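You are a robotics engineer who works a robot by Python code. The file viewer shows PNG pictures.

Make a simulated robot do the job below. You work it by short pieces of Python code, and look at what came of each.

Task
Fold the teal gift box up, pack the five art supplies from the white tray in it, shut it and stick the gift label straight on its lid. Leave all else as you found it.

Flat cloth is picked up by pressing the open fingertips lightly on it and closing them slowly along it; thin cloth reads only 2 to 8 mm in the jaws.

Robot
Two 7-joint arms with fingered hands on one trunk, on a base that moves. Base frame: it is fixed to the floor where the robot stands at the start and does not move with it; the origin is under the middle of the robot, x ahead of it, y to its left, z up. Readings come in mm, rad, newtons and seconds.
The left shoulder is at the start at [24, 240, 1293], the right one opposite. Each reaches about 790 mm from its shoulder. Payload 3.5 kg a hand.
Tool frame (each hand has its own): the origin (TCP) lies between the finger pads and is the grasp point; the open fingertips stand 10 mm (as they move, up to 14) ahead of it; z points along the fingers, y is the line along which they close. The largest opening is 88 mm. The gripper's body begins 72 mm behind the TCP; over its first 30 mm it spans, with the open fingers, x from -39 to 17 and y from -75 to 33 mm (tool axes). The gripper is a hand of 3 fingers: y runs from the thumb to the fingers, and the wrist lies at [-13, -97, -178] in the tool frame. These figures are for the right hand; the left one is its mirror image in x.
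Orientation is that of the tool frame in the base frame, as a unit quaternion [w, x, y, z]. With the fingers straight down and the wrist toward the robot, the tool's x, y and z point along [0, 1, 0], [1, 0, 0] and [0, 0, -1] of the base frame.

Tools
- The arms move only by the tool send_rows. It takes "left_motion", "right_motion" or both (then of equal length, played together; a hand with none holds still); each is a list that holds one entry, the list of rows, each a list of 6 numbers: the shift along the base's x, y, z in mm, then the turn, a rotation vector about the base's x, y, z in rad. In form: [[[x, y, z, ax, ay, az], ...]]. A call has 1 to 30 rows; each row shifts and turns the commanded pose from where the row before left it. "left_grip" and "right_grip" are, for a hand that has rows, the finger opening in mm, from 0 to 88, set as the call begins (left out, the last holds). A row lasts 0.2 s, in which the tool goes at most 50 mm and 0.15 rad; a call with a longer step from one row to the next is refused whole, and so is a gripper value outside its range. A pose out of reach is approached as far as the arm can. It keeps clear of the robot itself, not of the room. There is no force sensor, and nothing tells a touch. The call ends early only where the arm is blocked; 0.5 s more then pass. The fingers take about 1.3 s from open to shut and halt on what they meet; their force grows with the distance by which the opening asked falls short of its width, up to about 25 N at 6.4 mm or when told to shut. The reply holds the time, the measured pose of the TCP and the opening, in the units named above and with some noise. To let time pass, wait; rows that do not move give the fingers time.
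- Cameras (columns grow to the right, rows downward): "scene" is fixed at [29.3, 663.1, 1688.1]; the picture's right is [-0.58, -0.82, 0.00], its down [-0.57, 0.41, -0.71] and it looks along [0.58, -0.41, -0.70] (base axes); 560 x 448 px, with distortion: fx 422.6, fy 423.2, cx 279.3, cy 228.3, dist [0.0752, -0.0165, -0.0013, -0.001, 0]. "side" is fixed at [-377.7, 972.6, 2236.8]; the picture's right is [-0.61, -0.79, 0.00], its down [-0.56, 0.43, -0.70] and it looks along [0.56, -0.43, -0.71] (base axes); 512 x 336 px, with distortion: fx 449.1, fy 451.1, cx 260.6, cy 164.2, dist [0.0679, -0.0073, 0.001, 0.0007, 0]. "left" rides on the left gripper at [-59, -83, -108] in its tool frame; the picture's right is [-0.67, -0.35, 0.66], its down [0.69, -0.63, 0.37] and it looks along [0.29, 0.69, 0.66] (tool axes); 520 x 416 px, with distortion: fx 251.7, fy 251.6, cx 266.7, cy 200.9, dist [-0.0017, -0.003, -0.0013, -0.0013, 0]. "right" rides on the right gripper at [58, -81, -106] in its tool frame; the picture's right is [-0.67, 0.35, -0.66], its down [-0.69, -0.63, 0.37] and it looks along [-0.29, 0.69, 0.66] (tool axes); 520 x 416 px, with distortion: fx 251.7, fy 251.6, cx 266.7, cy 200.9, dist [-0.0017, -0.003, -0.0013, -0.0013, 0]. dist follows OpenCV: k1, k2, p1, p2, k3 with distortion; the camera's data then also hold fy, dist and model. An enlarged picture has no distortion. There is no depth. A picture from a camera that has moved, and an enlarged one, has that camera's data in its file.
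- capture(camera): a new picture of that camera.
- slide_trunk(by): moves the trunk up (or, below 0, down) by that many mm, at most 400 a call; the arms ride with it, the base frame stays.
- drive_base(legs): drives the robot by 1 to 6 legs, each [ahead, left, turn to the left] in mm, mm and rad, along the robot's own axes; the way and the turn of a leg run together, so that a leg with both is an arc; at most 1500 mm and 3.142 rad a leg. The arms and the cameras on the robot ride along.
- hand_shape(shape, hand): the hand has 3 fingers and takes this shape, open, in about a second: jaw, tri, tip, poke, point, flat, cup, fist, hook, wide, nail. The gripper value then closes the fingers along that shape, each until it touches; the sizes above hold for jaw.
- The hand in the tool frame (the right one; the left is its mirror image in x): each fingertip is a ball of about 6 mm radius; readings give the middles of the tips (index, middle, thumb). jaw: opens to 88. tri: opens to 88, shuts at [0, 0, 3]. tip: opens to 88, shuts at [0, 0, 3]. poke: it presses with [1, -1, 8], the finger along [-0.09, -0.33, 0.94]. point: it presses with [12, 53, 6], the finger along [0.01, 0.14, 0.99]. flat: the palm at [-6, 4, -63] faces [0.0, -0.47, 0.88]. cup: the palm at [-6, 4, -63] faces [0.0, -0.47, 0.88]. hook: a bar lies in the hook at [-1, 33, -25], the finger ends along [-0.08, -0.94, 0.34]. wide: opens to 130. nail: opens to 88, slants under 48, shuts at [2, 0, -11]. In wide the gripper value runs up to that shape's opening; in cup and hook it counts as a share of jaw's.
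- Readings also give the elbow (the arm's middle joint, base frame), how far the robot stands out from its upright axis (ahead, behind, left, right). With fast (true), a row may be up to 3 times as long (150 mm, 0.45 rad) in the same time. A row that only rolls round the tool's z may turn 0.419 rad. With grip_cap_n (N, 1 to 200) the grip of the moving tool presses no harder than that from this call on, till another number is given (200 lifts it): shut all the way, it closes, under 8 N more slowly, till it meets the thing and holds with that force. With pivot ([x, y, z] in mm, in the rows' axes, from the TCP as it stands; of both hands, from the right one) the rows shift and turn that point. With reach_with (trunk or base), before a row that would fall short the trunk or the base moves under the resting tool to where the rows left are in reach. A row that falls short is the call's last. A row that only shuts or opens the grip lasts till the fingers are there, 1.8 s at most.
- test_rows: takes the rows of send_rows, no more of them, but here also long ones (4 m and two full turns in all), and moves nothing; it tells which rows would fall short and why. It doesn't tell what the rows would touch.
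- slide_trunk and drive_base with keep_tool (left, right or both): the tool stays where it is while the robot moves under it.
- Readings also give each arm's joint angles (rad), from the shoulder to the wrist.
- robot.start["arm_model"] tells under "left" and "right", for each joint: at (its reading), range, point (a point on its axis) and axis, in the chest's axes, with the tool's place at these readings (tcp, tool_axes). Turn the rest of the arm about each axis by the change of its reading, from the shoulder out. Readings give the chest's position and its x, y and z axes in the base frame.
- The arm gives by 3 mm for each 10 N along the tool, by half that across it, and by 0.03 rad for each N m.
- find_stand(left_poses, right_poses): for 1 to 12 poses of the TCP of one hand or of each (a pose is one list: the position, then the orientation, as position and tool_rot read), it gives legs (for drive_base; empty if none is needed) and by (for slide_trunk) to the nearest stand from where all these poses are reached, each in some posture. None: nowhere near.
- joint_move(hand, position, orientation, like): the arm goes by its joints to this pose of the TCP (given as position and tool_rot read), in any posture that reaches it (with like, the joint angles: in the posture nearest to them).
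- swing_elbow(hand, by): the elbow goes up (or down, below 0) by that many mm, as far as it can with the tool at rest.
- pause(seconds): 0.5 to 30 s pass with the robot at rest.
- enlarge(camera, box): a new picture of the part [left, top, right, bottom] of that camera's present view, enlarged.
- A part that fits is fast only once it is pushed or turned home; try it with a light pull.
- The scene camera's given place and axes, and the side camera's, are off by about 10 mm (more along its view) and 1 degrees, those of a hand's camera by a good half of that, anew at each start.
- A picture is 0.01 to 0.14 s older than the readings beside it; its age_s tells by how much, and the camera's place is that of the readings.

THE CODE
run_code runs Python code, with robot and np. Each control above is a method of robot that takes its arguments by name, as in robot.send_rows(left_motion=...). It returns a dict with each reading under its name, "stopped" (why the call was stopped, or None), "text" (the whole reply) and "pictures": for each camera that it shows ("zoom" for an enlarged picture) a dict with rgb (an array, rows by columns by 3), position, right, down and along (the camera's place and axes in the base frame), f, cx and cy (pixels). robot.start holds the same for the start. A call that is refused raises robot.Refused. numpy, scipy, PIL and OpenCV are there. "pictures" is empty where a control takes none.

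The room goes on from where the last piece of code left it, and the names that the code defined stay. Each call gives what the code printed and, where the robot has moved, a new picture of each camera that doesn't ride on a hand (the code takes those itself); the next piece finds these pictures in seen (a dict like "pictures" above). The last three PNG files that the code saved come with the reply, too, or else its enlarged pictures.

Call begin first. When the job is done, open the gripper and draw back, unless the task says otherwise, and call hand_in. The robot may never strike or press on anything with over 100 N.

Request:
begin()

```text
The code runs in /workdir/runs/start0.
t: 0.0
left_position: [393.6, 97.8, 1071.5]
left_tool_rot: [0.0, 0.707, 0.707, -0.001]
left_gripper_width: 87.8
left_shape: jaw
left_fingertips: [[-5.3, 48.9, 1.8], [8.5, 49.5, 2.3], [-0.4, -49.9, 1.0]]
left_joint angles: [0.382, -0.089, -0.328, 2.262, 0.881, -2.681, 1.419]
left_elbow: [147.1, 195.2, 1017.4]
right_position: [372.1, -233.0, 1012.9]
right_tool_rot: [0.0, 0.707, 0.707, 0.0]
right_gripper_width: 87.6
right_shape: jaw
right_fingertips: [[5.5, 48.9, 1.9], [-9.5, 49.4, 3.2], [-0.4, -50.3, 0.4]]
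right_joint angles: [0.089, 0.087, 0.003, 2.374, 0.864, -2.243, 0.883]
right_elbow: [67.8, -266.7, 992.5]
trunk travel left (down, up): [-366.0, 89.0]
robot x, y, heading: [-2.4, -1.7, 0.002]
stands out: [457.0, 230.0, 303.0, 315.0]
chest position: [-21.3, -0.7, 1290.9]
chest axes: [[0.9997, 0.0, -0.0237], [0.0, 1.0, 0.0004], [0.0237, -0.0004, 0.9997]]
at 0 s; pictures: scene, side
```

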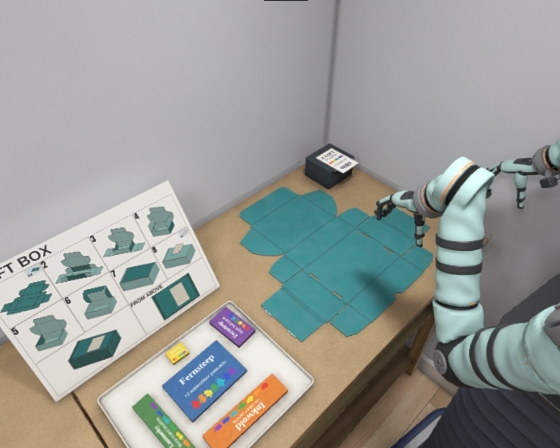

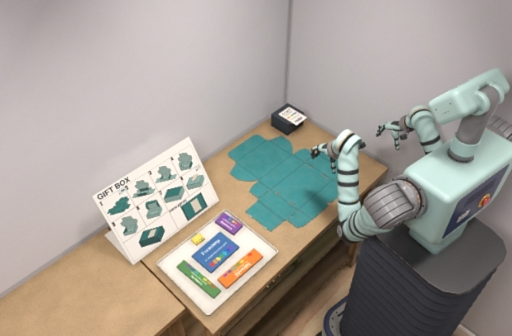

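```python
import numpy as np, cv2, json
from PIL import Image
print(robot.start.keys())
print(robot.start['arm_model'])
def save(p,name):
    Image.fromarray(p['rgb'] if isinstance(p,dict) else p).save(name)
r=robot.enlarge(camera='scene',box=[0,170,230,400]); save(r['pictures']['zoom'],'a.png'); print(r['text'])
r=robot.enlarge(camera='scene',box=[230,170,450,350]); save(r['pictures']['zoom'],'b.png')
r=robot.enlarge(camera='scene',box=[290,130,380,200]); save(r['pictures']['zoom'],'c.png')
print({k:(v if k!='rgb' else v.shape) for k,v in r['pictures']['zoom'].items()})
```

```text
dict_keys(['stopped', 'text', 't', 'left_position', 'left_tool_rot', 'left_gripper_width', 'left_shape', 'left_fingertips', 'left_joint angles', 'left_elbow', 'right_position', 'right_tool_rot', 'right_gripper_width', 'right_shape', 'right_fingertips', 'right_joint angles', 'right_elbow', 'trunk travel left (down, up)', 'robot x, y, heading', 'stands out', 'chest position', 'chest axes', 'pictures', 'arm_model'])
{'left': {'at': [0.38205, -0.08901, -0.32899, 2.26195, 0.88087, -2.6803, 1.41878], 'range': [[-1.15192, 2.96706], [-0.40143, 2.56563], [-2.56563, 2.56563], [0.03491, 2.51327], [-2.86234, 2.86234], [-2.86234, 2.86234], [-3.00197, 3.00197]], 'point': [[38.4, 173.6, 1.1], [45.8, 240.5, 2.4], [77.1, 230.7, -81.7], [174.1, 195.5, -267.8], [235.5, 161.8, -202.3], [317.3, 111.9, -33.2], [351.4, 111.9, -76.3]], 'axis': [[0.0004, -0.9555, -0.2951], [0.9275, -0.11, 0.3573], [-0.3461, 0.1091, 0.9318], [-0.4335, -0.8994, -0.0558], [-0.4204, 0.2566, -0.8703], [-0.9816, -0.1311, -0.1392], [-0.6208, 0.0001, 0.784]], 'slides': [False, False, False, False, False, False, False], 'tcp': [418.4, 99.2, -208.6], 'tool_axes': [[0.0, 1.0, -0.0001], [0.9997, 0.0, 0.0239], [0.0239, -0.0001, -0.9997]]}, 'right':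 {'at': [0.08919, 0.08744, 0.00297, 2.37417, 0.86411, -2.24327, 0.88401], 'range': [[-1.15192, 2.96706], [-0.40143, 2.56563], [-2.56563, 2.56563], [0.03491, 2.51327], [-2.86234, 2.86234], [-2.86234, 2.86234], [-3.00197, 3.00197]], 'point': [[38.4, -172.4, 1.2], [40.2, -239.8, 1.3], [48.1, -247.6, -88.3], [95.5, -265.2, -295.0], [175.4, -259.3, -242.2], [297.5, -244.0, -91.7], [331.6, -244.1, -134.9]], 'axis': [[-0.0004, -0.9552, 0.2959], [-0.9959, -0.0263, -0.0862], [0.0882, -0.0866, -0.9923], [0.0157, -0.996, 0.0884], [0.628, 0.0786, 0.7742], [0.8353, -0.5492, 0.0242], [0.621, -0.0008, -0.7838]], 'slides': [False, False, False, False, False, False, False], 'tcp': [398.6, -231.5, -267.2], 'tool_axes': [[0.0002, 1.0, -0.0008], [0.9997, -0.0002, 0.0242], [0.0242, -0.0008, -0.9997]]}}
1.96 times; it has an f, cx and cy of its own
{'position': array([  29.3,  663.1, 1688.1]), 'right': array([-0.5771, -0.8167,  0.    ]), 'down': array([-0.5748,  0.4062, -0.7103]), 'along': array([ 0.5801, -0.4099, -0.7039]), 'f': 2640.0, 'cx': -66.8, 'cy': 615.7, 'age_s': 0.112, 'rgb': (445, 560, 3)}
at 0 s; pictures: a.png, b.png, c.png
```

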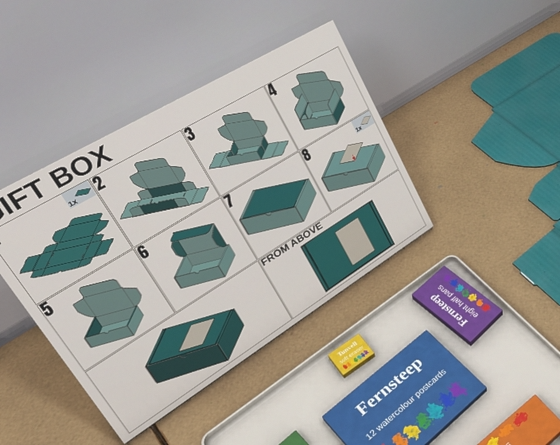

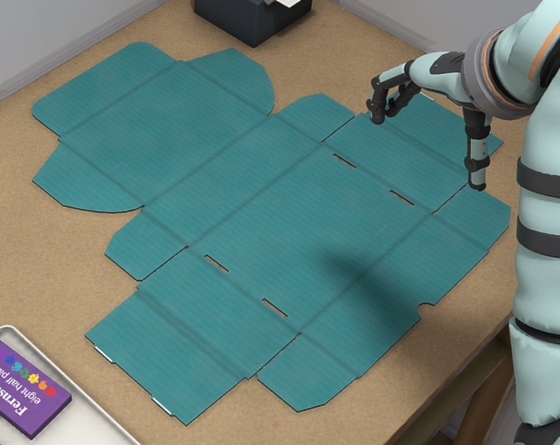

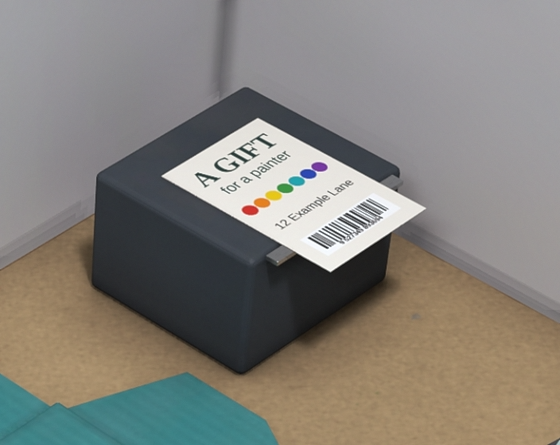

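```python
def zoom(cam,box,name=None):
    r=robot.enlarge(camera=cam,box=box); p=r['pictures']['zoom']
    if name: save(p,name)
    return p
zoom('scene',[0,245,110,333],'a.png')
zoom('scene',[95,190,205,278],'b.png')
zoom('scene',[20,280,130,368],'c.png')
```

```text
at 0 s; pictures: a.png, b.png, c.png
```

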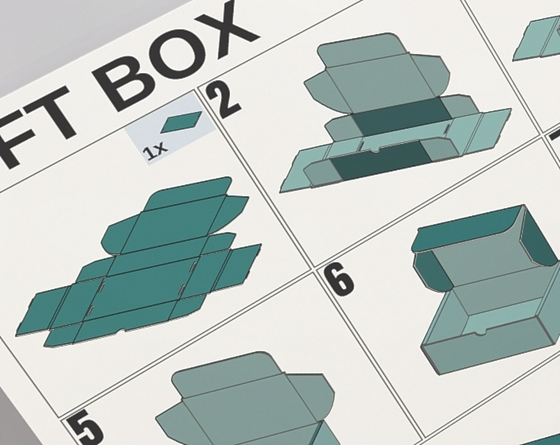

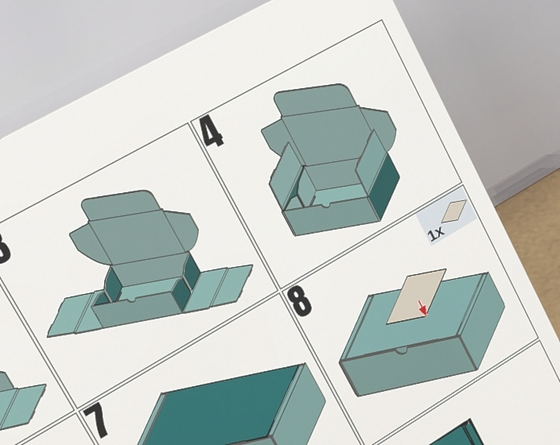

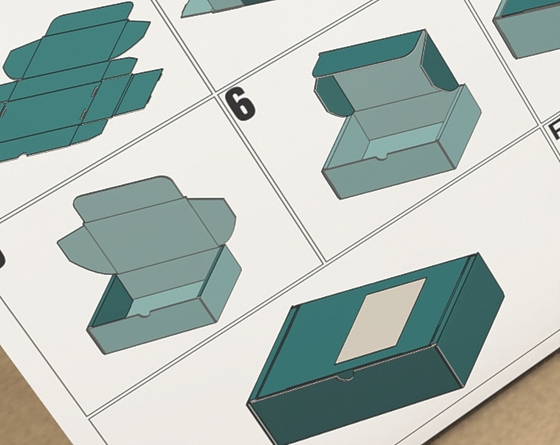

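```python
zoom('scene',[110,235,220,323],'a.png')
zoom('scene',[90,290,320,448],'b.png')
zoom('side',[200,90,400,240],'c.png')
```

```text
at 0 s; pictures: a.png, b.png, c.png
```

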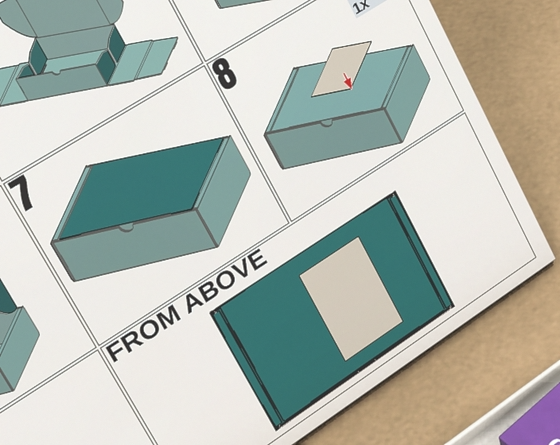

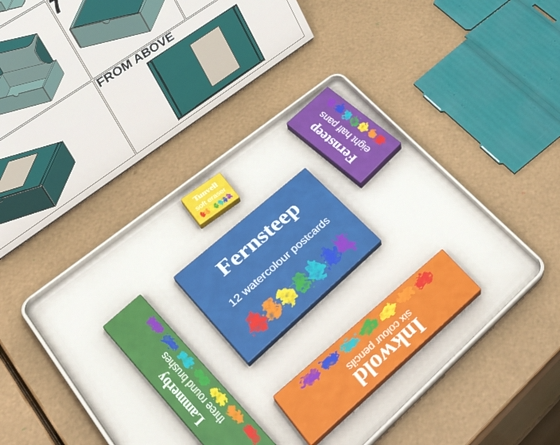

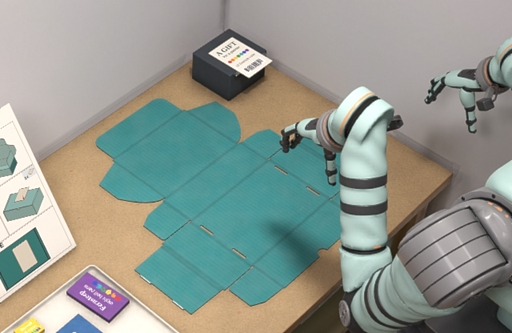

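```python
rl=robot.capture(camera='left'); print(rl['text']); pl=rl['pictures']['left']; save(pl,'a.png')
rr=robot.capture(camera='right'); pr=rr['pictures']['right']; save(pr,'b.png')
for p in (pl,pr,robot.start['pictures']['scene'],robot.start['pictures']['side']):
    print({k:(v if k!='rgb' else v.shape) for k,v in p.items()})
```

```text
taken
{'position': array([ 310.3,   38.7, 1180.8]), 'right': array([-0.3488, -0.6702, -0.6551]), 'down': array([-0.6298,  0.6853, -0.3656]), 'along': array([ 0.694 ,  0.2851, -0.6612]), 'f': 251.7, 'cx': 266.7, 'cy': 200.9, 'fy': 251.6, 'dist': array([-0.0017, -0.003 , -0.0013, -0.0013,  0.    ]), 'model': 'radial', 'age_s': 0.107, 'rgb': (416, 520, 3)}
{'position': array([ 290.6, -173.3, 1117.7]), 'right': array([ 0.3501, -0.6697,  0.655 ]), 'down': array([-0.6302, -0.6857, -0.3642]), 'along': array([ 0.693 , -0.2852, -0.6621]), 'f': 251.7, 'cx': 266.7, 'cy': 200.9, 'fy': 251.6, 'dist': array([-0.0017, -0.003 , -0.0013, -0.0013,  0.    ]), 'model': 'radial', 'age_s': 0.122, 'rgb': (416, 520, 3)}
{'position': array([  29.3,  663.1, 1688.1]), 'right': array([-0.5771, -0.8167,  0.    ]), 'down': array([-0.5748,  0.4062, -0.7103]), 'along': array([ 0.5801, -0.4099, -0.7039]), 'f': 422.6, 'cx': 279.3, 'cy': 228.3, 'fy': 423.2, 'dist': array([ 0.0752, -0.0165, -0.0013, -0.001 ,  0.    ]), 'model': 'radial', 'age_s': 0.112, 'rgb': (448, 560, 3)}
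{'position': array([-377.7,  972.6, 2236.8]), 'right': array([-0.6093, -0.793 ,  0.    ]), 'down': array([-0.5628,  0.4324, -0.7045]), 'along': array([ 0.5586, -0.4292, -0.7097]), 'f': 449.1, 'cx': 260.6, 'cy': 164.2, 'fy': 451.1, 'dist': array([ 0.0679, -0.0073,  0.001 ,  0.0007,  0.    ]), 'model': 'radial', 'age_s': 0.094, 'rgb': (336, 512, 3)}
at 0 s; pictures: a.png, b.png
```

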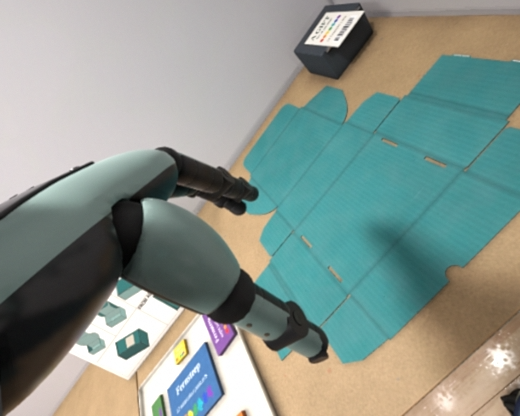

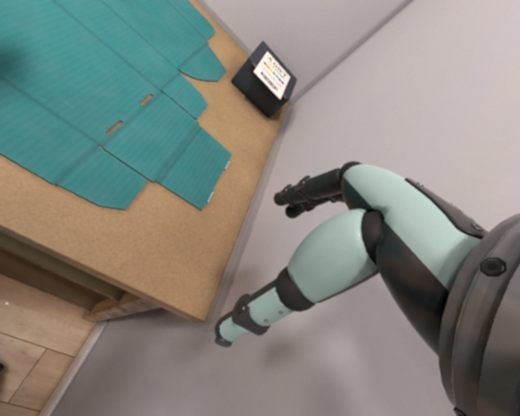

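```python
from scipy.spatial.transform import Rotation as Rot
from scipy.optimize import least_squares
np.set_printoptions(precision=2,suppress=True,linewidth=160)
def camK(p):
    return np.array([[p['f'],0,p['cx']],[0,p.get('fy',p['f']),p['cy']],[0,0,1.]]), np.array(p.get('dist',np.zeros(5)),float)
def camR(p):
    M=np.array([p['right'],p['down'],p['along']],float)
    u,s,vt=np.linalg.svd(M); return u@vt
def ray(p,uv):
    K,d=camK(p)
    n=cv2.undistortPoints(np.array(uv,float).reshape(-1,1,2),K,d).reshape(-1,2)
    v=np.c_[n,np.ones(len(n))]@camR(p)
    v/=np.linalg.norm(v,axis=1,keepdims=True)
    return v[0] if np.ndim(uv)==1 else v
def onz(p,uv,z):
    v=ray(p,uv); o=np.array(p['position'],float)
    if v.ndim==1: return o+v*(z-o[2])/v[2]
    return o+v*((z-o[2])/v[:,2])[:,None]
def onplane(p,uv,pt,n):
    v=np.atleast_2d(ray(p,uv)); o=np.array(p['position'],float); n=np.array(n,float)
    t=((np.array(pt)-o)@n)/(v@n); r=o+v*t[:,None]
    return r[0] if np.ndim(uv)==1 else r
def proj(p,X):
    X=np.array(X,float); Xc=(X.reshape(-1,3)-p['position'])@camR(p).T
    K,d=camK(p)
    x=Xc[:,0]/Xc[:,2]; y=Xc[:,1]/Xc[:,2]; r2=x*x+y*y
    k=1+d[0]*r2+d[1]*r2*r2+d[4]*r2**3
    xd=x*k+2*d[2]*x*y+d[3]*(r2+2*x*x); yd=y*k+d[2]*(r2+2*y*y)+2*d[3]*x*y
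    uv=np.c_[K[0,0]*xd+K[0,2],K[1,1]*yd+K[1,2]]
    uv[(Xc[:,2]<=0)|(r2>4)]=-9999
    return uv[0] if X.ndim==1 else uv
def tri(obs):
    A=np.zeros((3,3));b=np.zeros(3)
    for p,uv in obs:
        v=ray(p,uv); M=np.eye(3)-np.outer(v,v); A+=M; b+=M@np.array(p['position'])
    X=np.linalg.solve(A,b)
    return X,[np.round(proj(p,X)-uv,1) for p,uv in obs]
def ortho(p,z,x0,x1,y0,y1,s=1.5,grid=50):
    # picture: up=+x, left=+y
    H=int((x1-x0)*s);W=int((y1-y0)*s)
    rr,cc=np.mgrid[0:H,0:W]
    X=np.c_[(x1-rr/s).ravel(),(y1-cc/s).ravel(),np.full(H*W,z)]
    uv=proj(p,X).astype(np.float32)
    im=cv2.remap(p['rgb'],uv[:,0].reshape(H,W),uv[:,1].reshape(H,W),cv2.INTER_CUBIC)
    im=np.ascontiguousarray(im)
    if grid:
        for x in range(int(np.ceil(x0/grid))*grid,int(x1),grid):
            r=int(round((x1-x)*s)); cv2.putText(im,str(x),(2,r-2),0,0.4,(255,0,0),1)
            for y in range(int(np.ceil(y0/grid))*grid,int(y1),grid):
                c=int(round((y1-y)*s)); cv2.drawMarker(im,(c,r),(255,0,0),cv2.MARKER_CROSS,7,1)
        for y in range(int(np.ceil(y0/grid))*grid,int(y1),grid):
            c=int(round((y1-y)*s)); cv2.putText(im,str(y),(c-10,12),0,0.4,(255,0,0),1)
    return im
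ps=robot.start['pictures']['scene']; pd=robot.start['pictures']['side']
print(tri([(pl,(389,143)),(pr,(147,101))]))
print(tri([(pl,(436,162)),(pr,(115,128))]))
print(tri([(pl,(443,55)),(pr,(231,154))]))
print(tri([(pl,(389,143)),(pr,(147,101)),(ps,(230+345/2.545,170+161/2.47))]))
save(cv2.resize(pl['rgb'],None,fx=2,fy=2,interpolation=cv2.INTER_CUBIC),'a.png')
save(cv2.resize(pr['rgb'],None,fx=2,fy=2,interpolation=cv2.INTER_CUBIC),'b.png')
```

```text
(array([607.63, -49.69, 780.88]), [array([0.3, 0.5]), array([ 0.6, -0.3])])
(array([519.46, -63.98, 788.63]), [array([-0.4, -0.5]), array([-0.7,  0.3])])
(array([ 646.06, -203.22,  800.89]), [array([0.9, 1.8]), array([ 1.5, -0.9])])
(array([599.99, -50.9 , 789.27]), [array([ 2.3, -0.4]), array([-0.3, -1.3]), array([-0.7, -0. ])])
at 0 s; pictures: a.png, b.png
```

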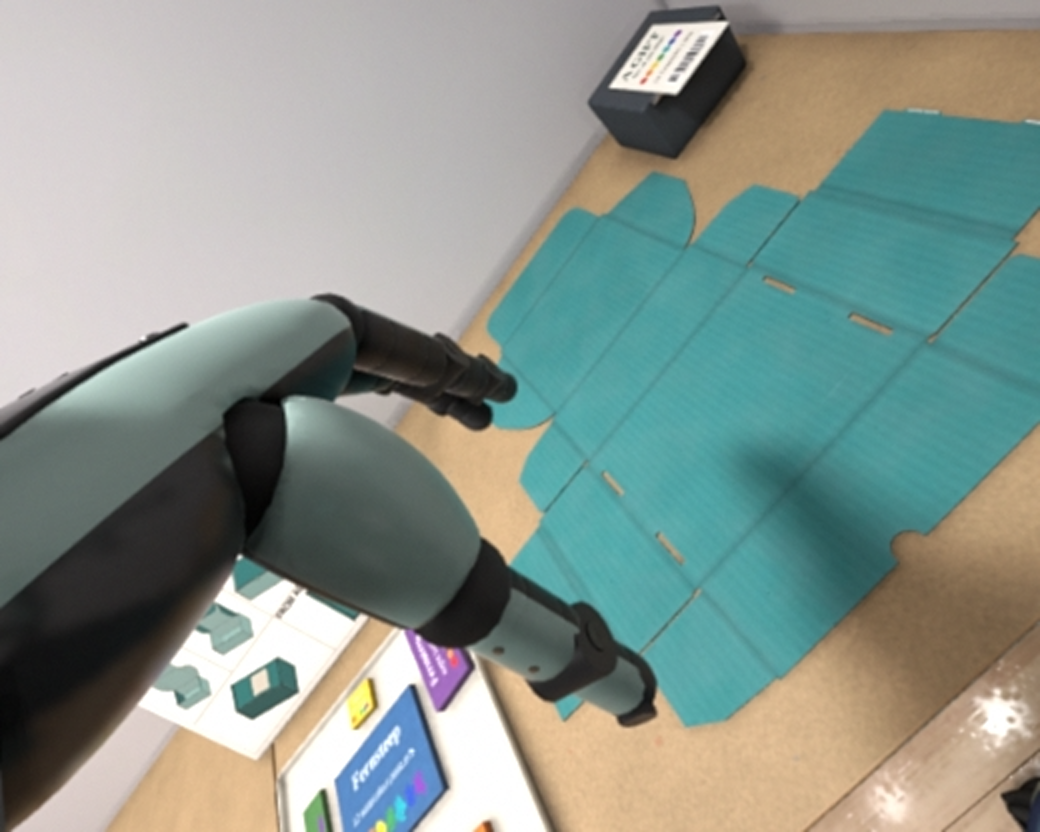

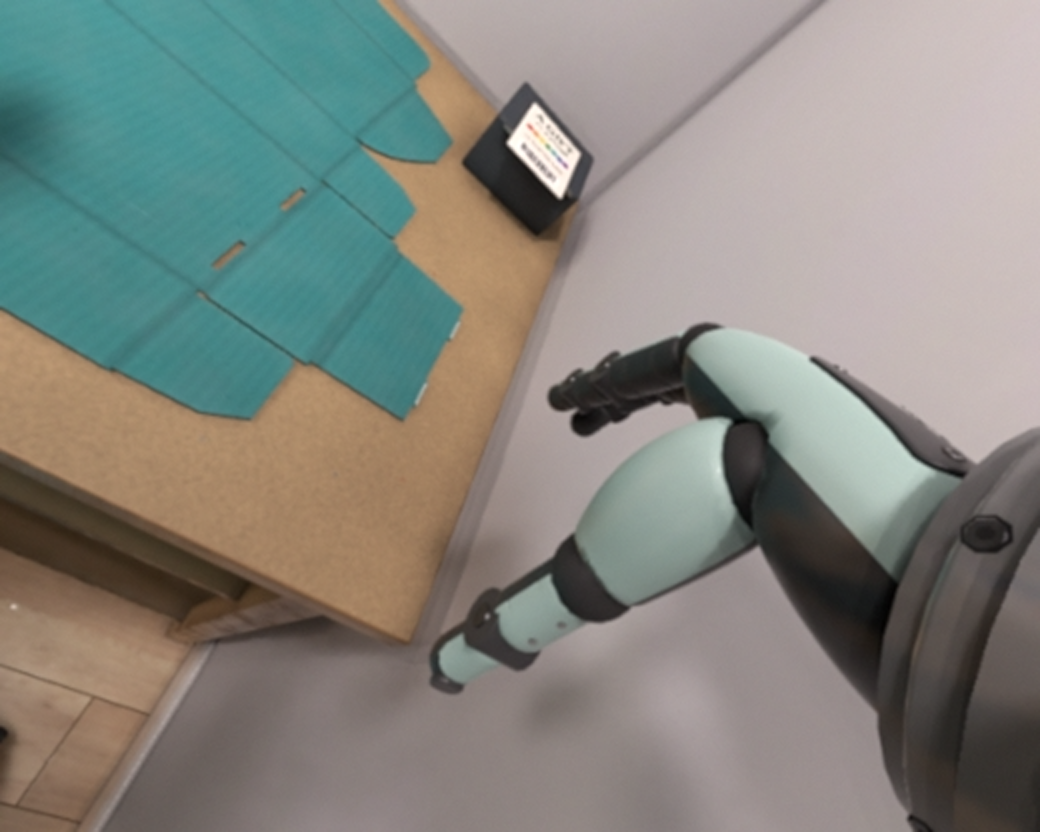

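```python
save(ortho(ps,790,300,1050,-450,900,s=0.9,grid=100),'a.png')
save(ortho(pl,790,300,1050,-450,450,s=1.1,grid=100),'b.png')
save(ortho(pr,790,300,1050,-450,450,s=1.1,grid=100),'c.png')
```

```text
at 0 s; pictures: a.png, b.png, c.png
```

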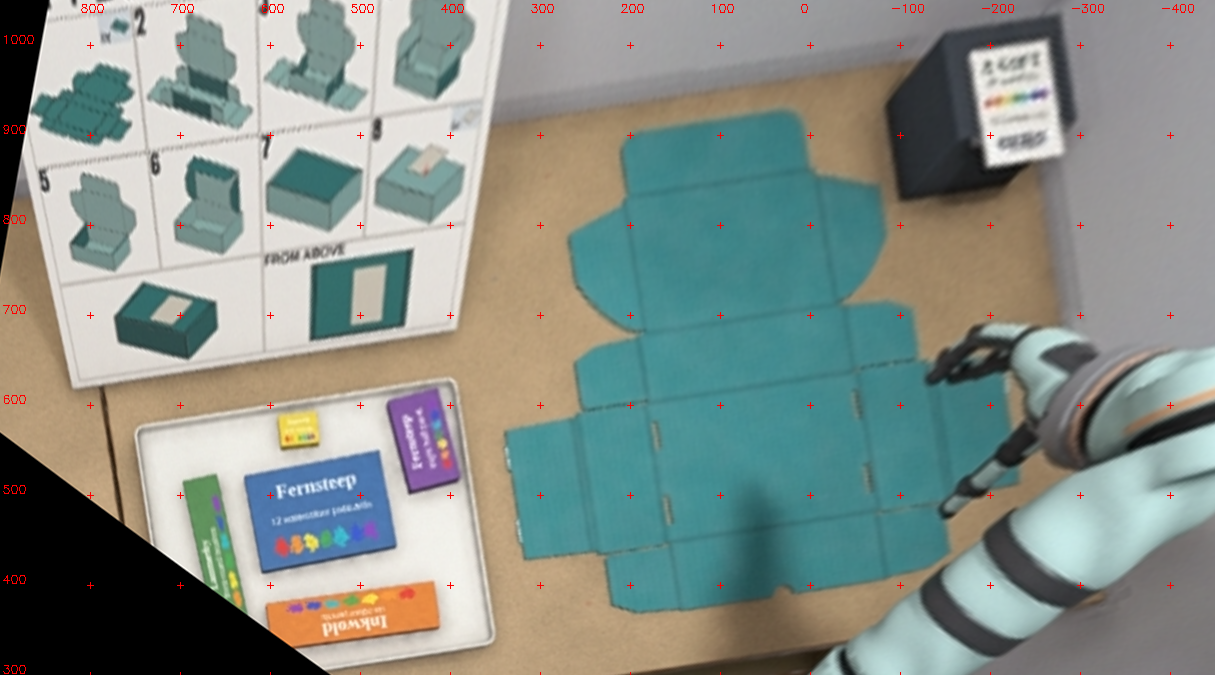

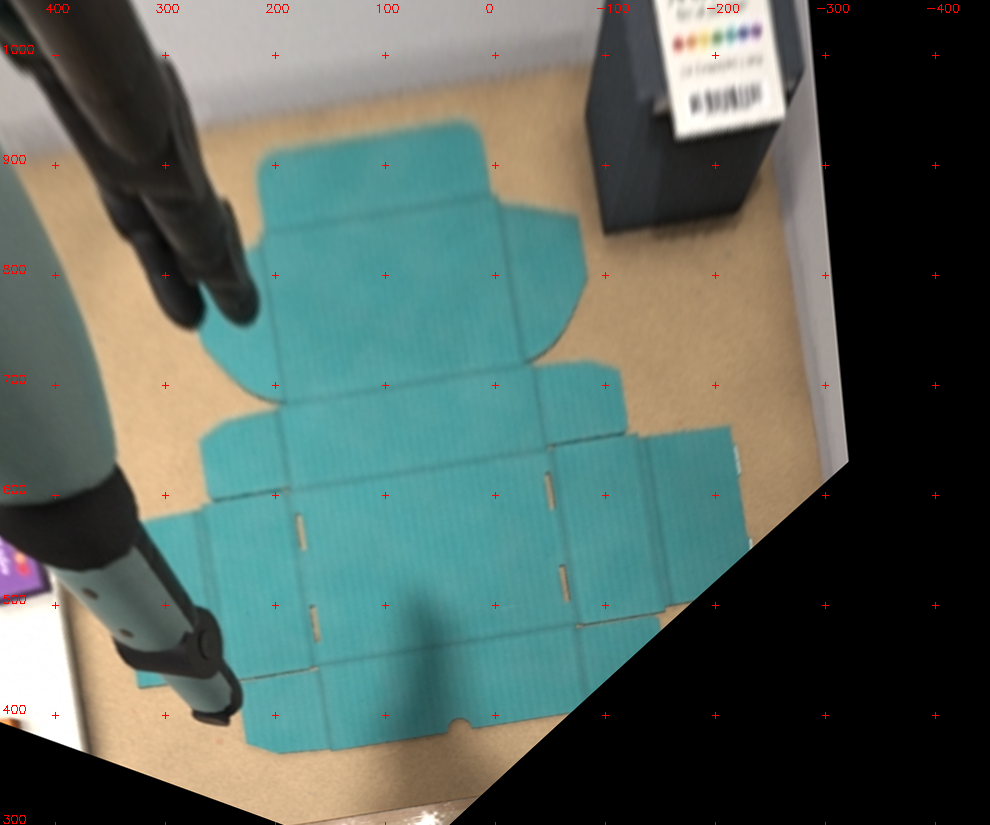

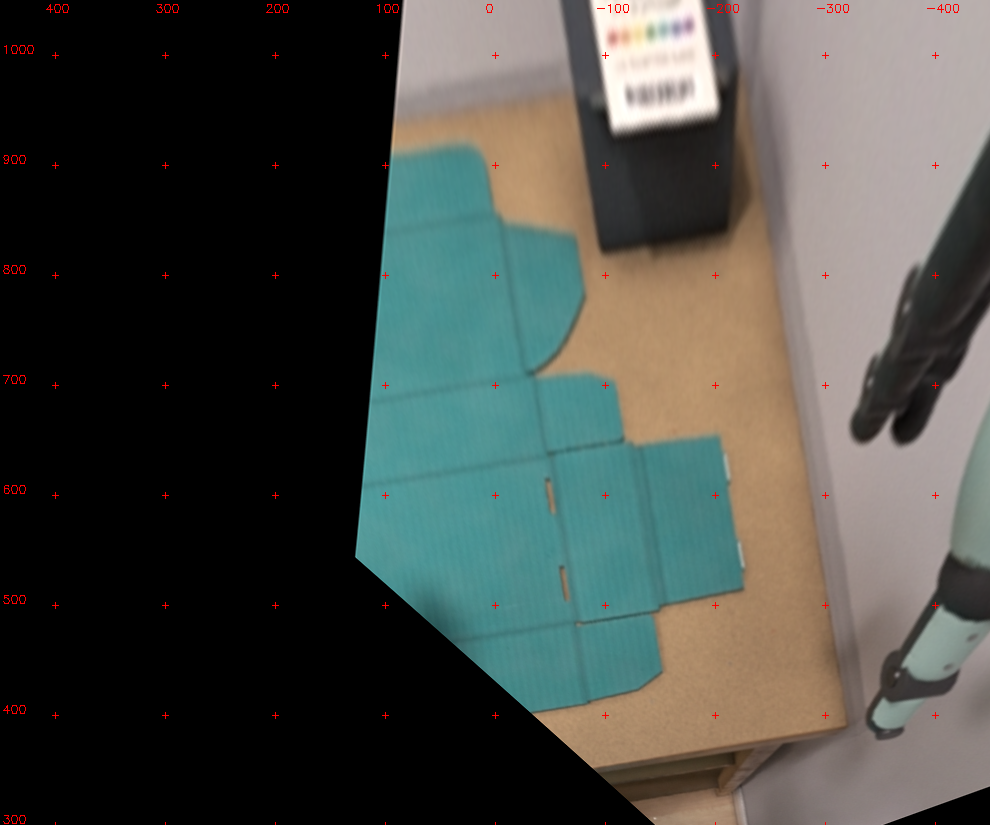

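```python
def q2R(q): return Rot.from_quat([q[1],q[2],q[3],q[0]]).as_matrix()
def R2q(R):
    q=Rot.from_matrix(R).as_quat(); return [float(q[3]),float(q[0]),float(q[1]),float(q[2])]
def Rx(a): return Rot.from_euler('x',a,degrees=True).as_matrix()
def Ry(a): return Rot.from_euler('y',a,degrees=True).as_matrix()
def Rz(a): return Rot.from_euler('z',a,degrees=True).as_matrix()
R0=np.array([[0,1,0],[1,0,0],[0,0,-1.]]).T
ST=dict(robot.start)
def upd(r):
    for k,v in r.items():
        if k not in('pictures',): ST[k]=v
    if r.get('stopped'): print('STOPPED:',r['stopped'])
    return r
def pose(h): return np.array(ST[h+'_position'],float), q2R(ST[h+'_tool_rot'])
AM=robot.start['arm_model']
def fk_chest(h,q):
    m=AM[h]; T=np.eye(4); pts=[];axs=[]
    for i in range(7):
        a=np.array(m['axis'][i]);a/=np.linalg.norm(a);p=np.array(m['point'][i])
        pts.append(T[:3,:3]@p+T[:3,3]); axs.append(T[:3,:3]@a)
        R=Rot.from_rotvec(a*(q[i]-m['at'][i])).as_matrix()
        Ti=np.eye(4);Ti[:3,:3]=R;Ti[:3,3]=p-R@p
        T=T@Ti
    return T[:3,:3]@np.array(m['tcp'])+T[:3,3], T[:3,:3]@np.array(m['tool_axes']).T, np.array(pts), np.array(axs)
def chest(): return np.array(ST['chest position'],float), np.array(ST['chest axes'],float).T
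def fk(h,q,ch=None):
    c,C=ch or chest(); p,R,pts,axs=fk_chest(h,q)
    return C@p+c, C@R, pts@C.T+c, axs@C.T
for h in('left','right'):
    p,R,pts,ax=fk(h,ST[h+'_joint angles']); print(h,p,ST[h+'_position'],'\n',pts,ST[h+'_elbow'])
    print((pts-p)@R, ax@R)
q0=R2q(Rz(9)@R0)
for P in ([850,-160,880],[540,55,800],[700,80,800],[900,100,800]):
    print(P,robot.find_stand(right_poses=[P+q0])['text'])
for P in ([540,55,800],[500,550,810],[900,100,800]):
    print(P,robot.find_stand(left_poses=[P+q0])['text'])
```

```text
left [ 392.11   98.97 1072.47] [393.6, 97.8, 1071.5] 
 [[  17.11  172.9  1291.16]
 [  24.54  239.8  1292.31]
 [  53.84  230.03 1207.49]
 [ 146.4   194.94 1019.13]
 [ 209.37  161.29 1083.14]
 [ 295.22  111.46 1250.24]
 [ 328.28  111.52 1206.34]] [147.1, 195.2, 1017.4]
[[  74.44 -374.91 -218.64]
 [ 141.34 -367.41 -219.76]
 [ 131.5  -338.12 -134.94]
 [  96.21 -245.59   53.39]
 [  62.53 -182.66  -10.64]
 [  12.68  -96.87 -177.76]
 [  12.69  -63.82 -133.86]] [[-0.96 -0.01  0.29]
 [-0.11  0.94 -0.34]
 [ 0.11 -0.32 -0.94]
 [-0.9  -0.43  0.05]
 [ 0.26 -0.44  0.86]
 [-0.13 -0.98  0.12]
 [ 0.   -0.6  -0.8 ]]
right [ 370.81 -232.01 1014.14] [372.1, -233.0, 1012.9] 
 [[  17.12 -173.1  1291.12]
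 [  18.91 -240.5  1291.15]
 [  24.67 -248.23 1201.38]
 [  67.12 -265.65  993.6 ]
 [ 148.26 -259.8  1044.46]
 [ 273.95 -244.64 1191.99]
 [ 307.01 -244.7  1147.99]] [67.8, -266.7, 992.5]
[[  58.96 -353.58 -277.11]
 [  -8.45 -351.81 -277.11]
 [ -16.14 -346.09 -187.34]
 [ -33.5  -303.71   20.46]
 [ -27.7  -222.55  -30.38]
 [ -12.66  -96.82 -177.88]
 [ -12.72  -63.77 -133.87]] [[-0.96  0.01 -0.3 ]
 [-0.03 -1.    0.06]
 [-0.09  0.06  0.99]
 [-1.    0.02 -0.09]
 [ 0.08  0.65 -0.76]
 [-0.55  0.84 -0.  ]
 [-0.    0.6   0.8 ]]
[850, -160, 880] legs: [[75.0, 0.0, 0.0], [0.0, 0.0, 0.262]]
by: -300.0
[540, 55, 800] legs: []
by: -200.0
[700, 80, 800] legs: [[75.0, 75.0, 0.0]]
by: -300.0
[900, 100, 800] legs: [[75.0, 0.0, 0.0], [0.0, 0.0, 1.571]]
by: -300.0
[540, 55, 800] legs: []
by: -200.0
[500, 550, 810] legs: []
by: -200.0
[900, 100, 800] legs: [[75.0, 0.0, 0.0], [0.0, 0.0, -1.047]]
by: -300.0
at 0 s; pictures: scene, side
```

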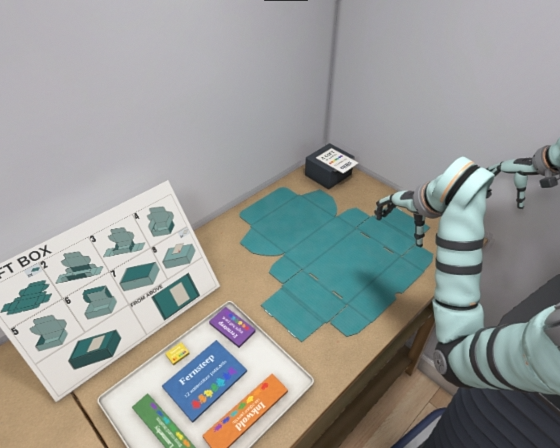

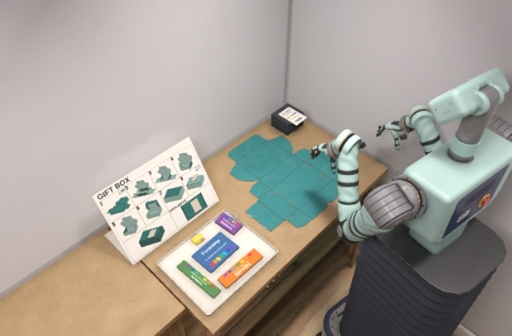

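```python
zoom('right',[90,120,250,248],'a.png')
zoom('left',[310,270,440,374],'b.png')
zoom('right',[150,20,300,140],'c.png')
```

```text
at 0 s; pictures: a.png, b.png, c.png
```

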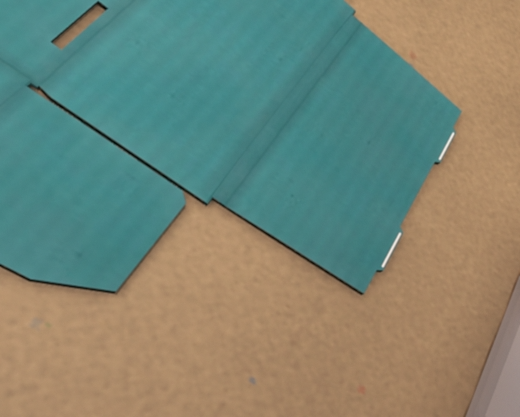

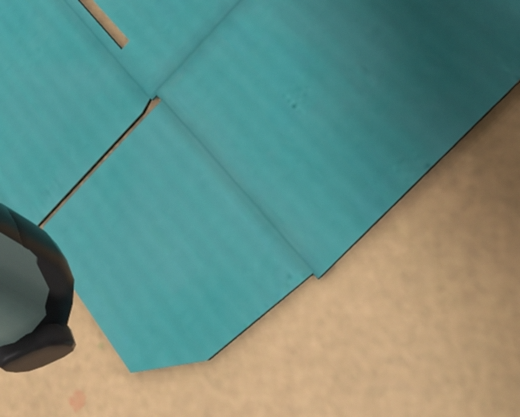

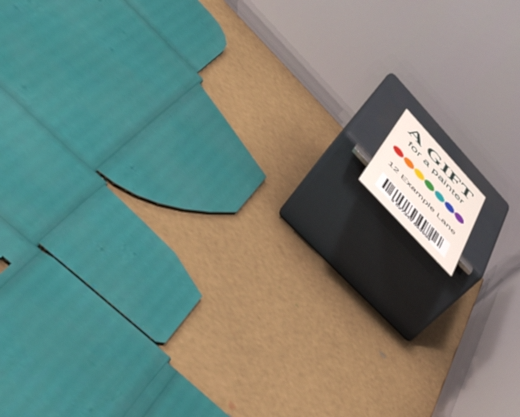

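```python
r=upd(robot.drive_base(legs=[[0,70,0],[0,0,0.155]])); print(r['text'])
L=[]
for i in range(4):
    r=upd(robot.pause(seconds=0.5)); L.append(r['left_position']+r['left_tool_rot']+r['right_position']+r['robot x, y, heading'])
with np.printoptions(precision=4): print(np.array(L))
```

```text
t: 2.2
left_position: [373.6, 226.8, 1071.1]
left_tool_rot: [-0.001, 0.651, 0.759, 0.0]
left_gripper_width: 87.8
left_shape: jaw
left_fingertips: [[-5.3, 48.9, 1.8], [8.5, 49.5, 2.3], [-0.4, -49.9, 1.0]]
left_joint angles: [0.382, -0.093, -0.328, 2.262, 0.881, -2.683, 1.419]
left_elbow: [115.8, 281.2, 1021.1]
right_position: [401.6, -102.7, 1014.3]
right_tool_rot: [0.0, 0.651, 0.759, -0.001]
right_gripper_width: 87.7
right_shape: jaw
right_fingertips: [[5.5, 48.9, 1.9], [-9.5, 49.4, 3.2], [-0.4, -50.3, 0.4]]
right_joint angles: [0.091, 0.086, 0.003, 2.374, 0.866, -2.246, 0.885]
right_elbow: [110.3, -182.1, 995.2]
trunk travel left (down, up): [-366.0, 89.0]
robot x, y, heading: [0.0, 67.6, 0.157]
stands out: [457.0, 250.0, 305.0, 314.0]
chest position: [-20.4, 65.4, 1290.8]
chest axes: [[0.9883, 0.1507, -0.0239], [-0.1508, 0.9886, -0.0005], [0.0235, 0.0041, 0.9997]]
[[ 374.3    224.5   1071.2     -0.002    0.651    0.759    0.     402.8   -105.1   1011.9      0.      67.6      0.157]
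 [ 374.1    224.3   1071.2     -0.002    0.651    0.759    0.     402.7   -105.3   1011.9      0.      67.6      0.157]
 [ 374.     224.4   1071.5     -0.002    0.651    0.759    0.     402.6   -105.2   1012.3      0.      67.6      0.157]
 [ 374.1    224.4   1071.5     -0.002    0.651    0.759    0.     402.7   -105.2   1012.2      0.      67.6      0.157]]
at 4 s; pictures: scene, side
```

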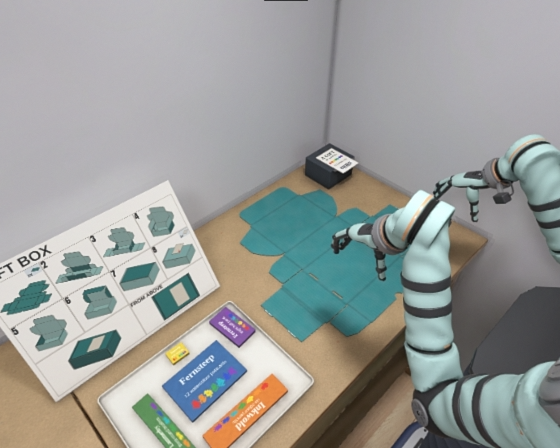

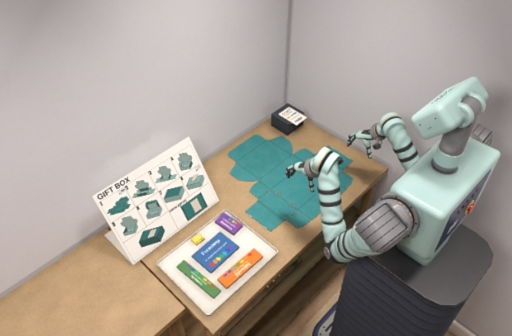

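```python
TH=9.0; RW=Rz(TH)   # base = RW @ work
def wpose(h):
    p,R=pose(h); return RW.T@p, RW.T@R
CMD={}
def sync(h=None):
    for k in ([h] if h else ['left','right']): CMD[k]=wpose(k)
sync()
def rv(R): return Rot.from_matrix(R).as_rotvec()
def mkrows(h,way,step=40,astep=0.13,n=None):
    p0,Ra=CMD[h]; rows=[]
    for i,(p1,Rb) in enumerate(way):
        p1=np.array(p1,float); w=rv(Rb@Ra.T); d=p1-p0
        k=n[i] if n else max(1,int(np.ceil(max(np.linalg.norm(d)/step,np.linalg.norm(w)/astep)-1e-9)))
        rows+=[list(RW@d/k)+list(RW@w/k)]*k
        p0,Ra=p1,Rb
    return [[float(x) for x in r] for r in rows]
def nsteps(h,way,step,astep):
    p0,Ra=CMD[h]; out=[]
    for p1,Rb in way:
        out.append(max(1,int(np.ceil(max(np.linalg.norm(np.array(p1)-p0)/step,np.linalg.norm(rv(Rb@Ra.T))/astep)-1e-9)))); p0,Ra=np.array(p1,float),Rb
    return out
def applyrows(h,rows):
    p,R=CMD[h]
    for r in rows:
        p=p+RW.T@np.array(r[:3]); R=Rot.from_rotvec(RW.T@np.array(r[3:])).as_matrix()@R
    CMD[h]=(p,R)
def err(h):
    p,R=wpose(h); return p-CMD[h][0], np.degrees(rv(R@CMD[h][1].T))
def rep(h):
    p,R=wpose(h); e=err(h)
    print(f"{h}: p={p} err={e[0]} rot={e[1]} w={ST[h+'_gripper_width']} elbow={RW.T@np.array(ST[h+'_elbow'])} q={ST[h+'_joint angles']}")
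class Stop(Exception): pass
def move(left=None,right=None,lg=None,rg=None,step=40,astep=0.13,quiet=False,cap=None,soft=False):
    ways={k:w for k,w in (('left',left),('right',right)) if w is not None}
    ns=[nsteps(k,w,step,astep) for k,w in ways.items()]
    n=[max(x) for x in zip(*ns)]
    rows={k:mkrows(k,w,n=n) for k,w in ways.items()}
    N=sum(n)
    for i in range(0,N,30):
        kw={k+'_motion':[r[i:i+30]] for k,r in rows.items()}
        if i==0:
            if lg is not None: kw['left_grip']=float(lg)
            if rg is not None: kw['right_grip']=float(rg)
            if cap is not None: kw['grip_cap_n']=cap
        r=upd(robot.send_rows(**kw))
        for k in rows: applyrows(k,rows[k][i:i+30])
        if r['stopped']:
            print(r['text'][:600])
            for k in rows: rep(k); sync(k)
            if soft: return r
            raise Stop(r['stopped'])
    if not quiet:
        for k in rows: rep(k)
    return r
def go(h,p=None,R=None,g=None,**kw):
    p=CMD[h][0] if p is None else np.array(p,float); R=CMD[h][1] if R is None else R
    return move(**{h:[(p,R)],h[0]+'g':g},**kw)
def rel(h,d,**kw): return go(h,CMD[h][0]+np.array(d,float),**kw)
def test(h,way,step=400,astep=1.0):
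    rows=mkrows(h,way,step,astep); return robot.test_rows(**{h+'_motion':[rows]})['text']
def toW(p,cam=None):
    q=dict(p)
    for k in('position','right','down','along'): q[k]=RW.T@np.array(p[k],float)
    q['cam']=cam
    if cam in('left','right'): q['tool']=wpose(cam)
    return q
def cap(cam):
    return toW(robot.capture(camera=cam)['pictures'][cam],cam)
def zoom(cam,box,name=None):
    p=toW(robot.enlarge(camera=cam,box=[float(b) for b in box])['pictures']['zoom'],cam)
    if name: save(p,name)
    return p
VIEWS=[cap('left'),cap('right')]
print(test('left',[([430,120,1050],Rz(-20)@R0)]))
print(test('right',[([450,-170,1000],Rz(20)@R0)]))
rep('left');rep('right')
save(VIEWS[0],'a.png');save(VIEWS[1],'b.png')
```

```text
every row is in reach
left fingertips at the last pose, as now bent (base frame): [[452.0, 172.0, 1049.0], [455.0, 186.0, 1048.0], [355.0, 196.0, 1050.0]]
every row is in reach
right fingertips at the last pose, as now bent (base frame): [[511.0, -69.0, 1000.0], [518.0, -80.0, 999.0], [426.0, -121.0, 1001.0]]
left: p=[ 404.6   163.12 1071.5 ] err=[0. 0. 0.] rot=[0. 0. 0.] w=87.8 elbow=[ 158.36  259.62 1021.1 ] q=[0.382, -0.093, -0.328, 2.262, 0.881, -2.683, 1.419]
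right: p=[ 381.29 -166.9  1012.2 ] err=[0. 0. 0.] rot=[0. 0. 0.] w=87.7 elbow=[  80.46 -197.11  995.2 ] q=[0.091, 0.086, 0.003, 2.374, 0.866, -2.246, 0.885]
at 4 s; pictures: scene, side, a.png, b.png
```

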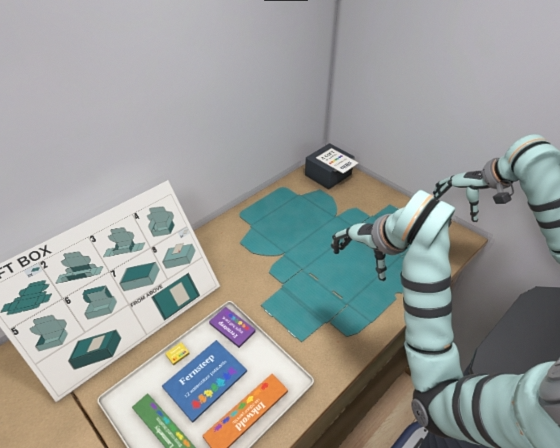

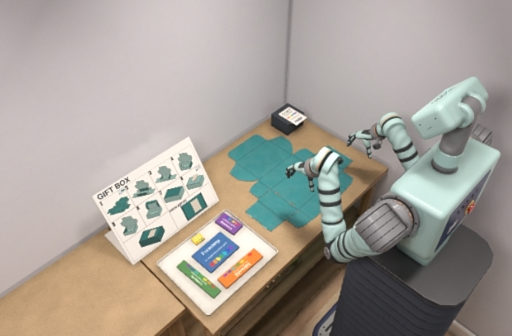

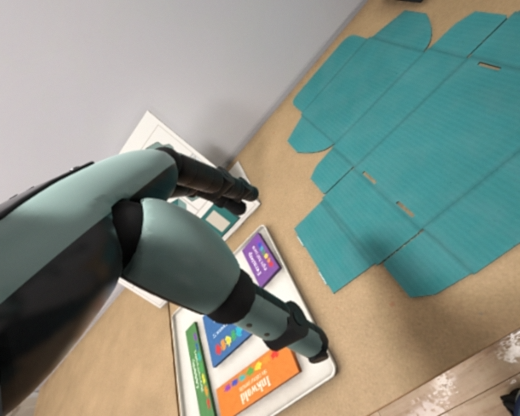

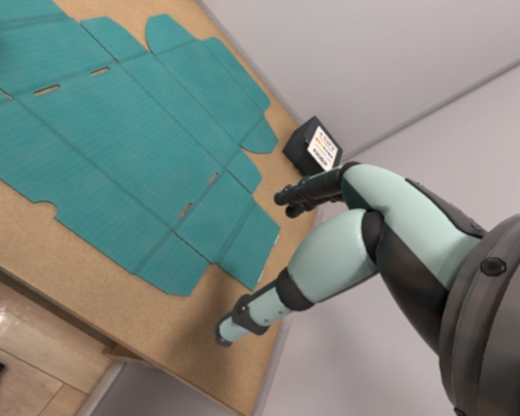

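```python
r=upd(robot.slide_trunk(by=-80)); upd(robot.pause(seconds=0.5)); sync(); rep('left');rep('right'); print(ST['chest position'],ST['chest axes'],ST['stands out'])
def snap(h):
    upd(robot.pause(seconds=0.5)); p=cap(h); VIEWS.append(p); return p
go('right',[380,-170,1000],R0)
for P,R in [([430,170,950],R0),([480,150,980],Rz(-30)@R0),([440,80,960],Rz(25)@R0),([400,100,1000],Ry(20)@R0),([500,120,940],Ry(-20)@Rx(-10)@R0),([420,200,1000],Rz(-10)@Ry(10)@R0)]:
    t=test('left',[(P,R)])
    if not t.startswith('every'): print(t); continue
    go('left',P,R); snap('left')
save(np.vstack([np.hstack([v['rgb'] for v in VIEWS[2:5]]),np.hstack([v['rgb'] for v in VIEWS[-3:]])]),'a.png')
```

```text
left: p=[404.72 164.51 991.4 ] err=[0. 0. 0.] rot=[0. 0. 0.] w=87.8 elbow=[175.09 270.64 932.5 ] q=[0.433, -0.042, -0.361, 2.325, 1.07, -2.868, 1.641]
right: p=[ 380.67 -166.3   934.7 ] err=[0. 0. 0.] rot=[0. 0. 0.] w=87.7 elbow=[  83.6  -232.24  916.3 ] q=[0.11, 0.202, -0.038, 2.438, 0.953, -2.279, 1.031]
[-3.8, 67.8, 1210.4] [[0.9855, 0.1503, -0.0789], [-0.1507, 0.9886, 0.0006], [0.078, 0.0113, 0.9969]] [458.0, 250.0, 302.0, 354.0]
right: p=[ 380.31 -168.57  989.1 ] err=[  0.31   1.43 -10.9 ] rot=[ 0.4  -0.11  0.17] w=87.6 elbow=[ 133.94 -257.02  931.5 ] q=[0.278, 0.302, 0.003, 2.513, 1.443, -2.737, 1.496]
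left: p=[428.45 171.79 951.3 ] err=[-1.55  1.79  1.3 ] rot=[ 0.17  0.15 -0.24] w=87.8 elbow=[192.58 358.69 946.5 ] q=[0.473, 0.258, -0.48, 2.224, 0.986, -2.445, 1.607]
left: p=[479.2  150.89 982.4 ] err=[-0.8   0.89  2.4 ] rot=[-0.31 -0.15 -0.03] w=87.8 elbow=[250.52 393.35 994.2 ] q=[0.674, 0.414, -0.414, 2.035, 1.239, -2.035, 1.025]
left: p=[438.01  81.28 961.3 ] err=[-1.99  1.28  1.3 ] rot=[-0.21 -0.27  0.21] w=87.8 elbow=[206.48 229.12 962.2 ] q=[0.599, -0.145, -0.583, 1.895, 0.838, -2.883, 2.244]
left hand would fall short: row 1 (row 1: the arm would meet the robot's body; short by 56.0 mm and 0.524 rad; another posture of the arm reaches the last pose; with reach_with the robot looks for a place from which the rows are in reach)
left fingertips at the last pose, as now bent (base frame): [[424.0, 163.0, 983.0], [422.0, 177.0, 981.0], [331.0, 154.0, 1017.0]]
left: p=[499.58 117.19 940.4 ] err=[-0.42 -2.81  0.4 ] rot=[-0.12 -0.06 -0.39] w=87.8 elbow=[ 268.94  439.34 1034.5 ] q=[0.796, 0.642, -1.007, 2.068, 0.511, -1.635, 1.895]
left: p=[416.39 199.21 998.5 ] err=[-3.61 -0.79 -1.5 ] rot=[-0.28 -0.06 -0.2 ] w=87.9 elbow=[ 281.97  493.47 1127.8 ] q=[0.993, 0.932, -0.836, 2.262, 1.604, -2.016, 1.836]
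at 19 s; pictures: scene, side, a.png
```

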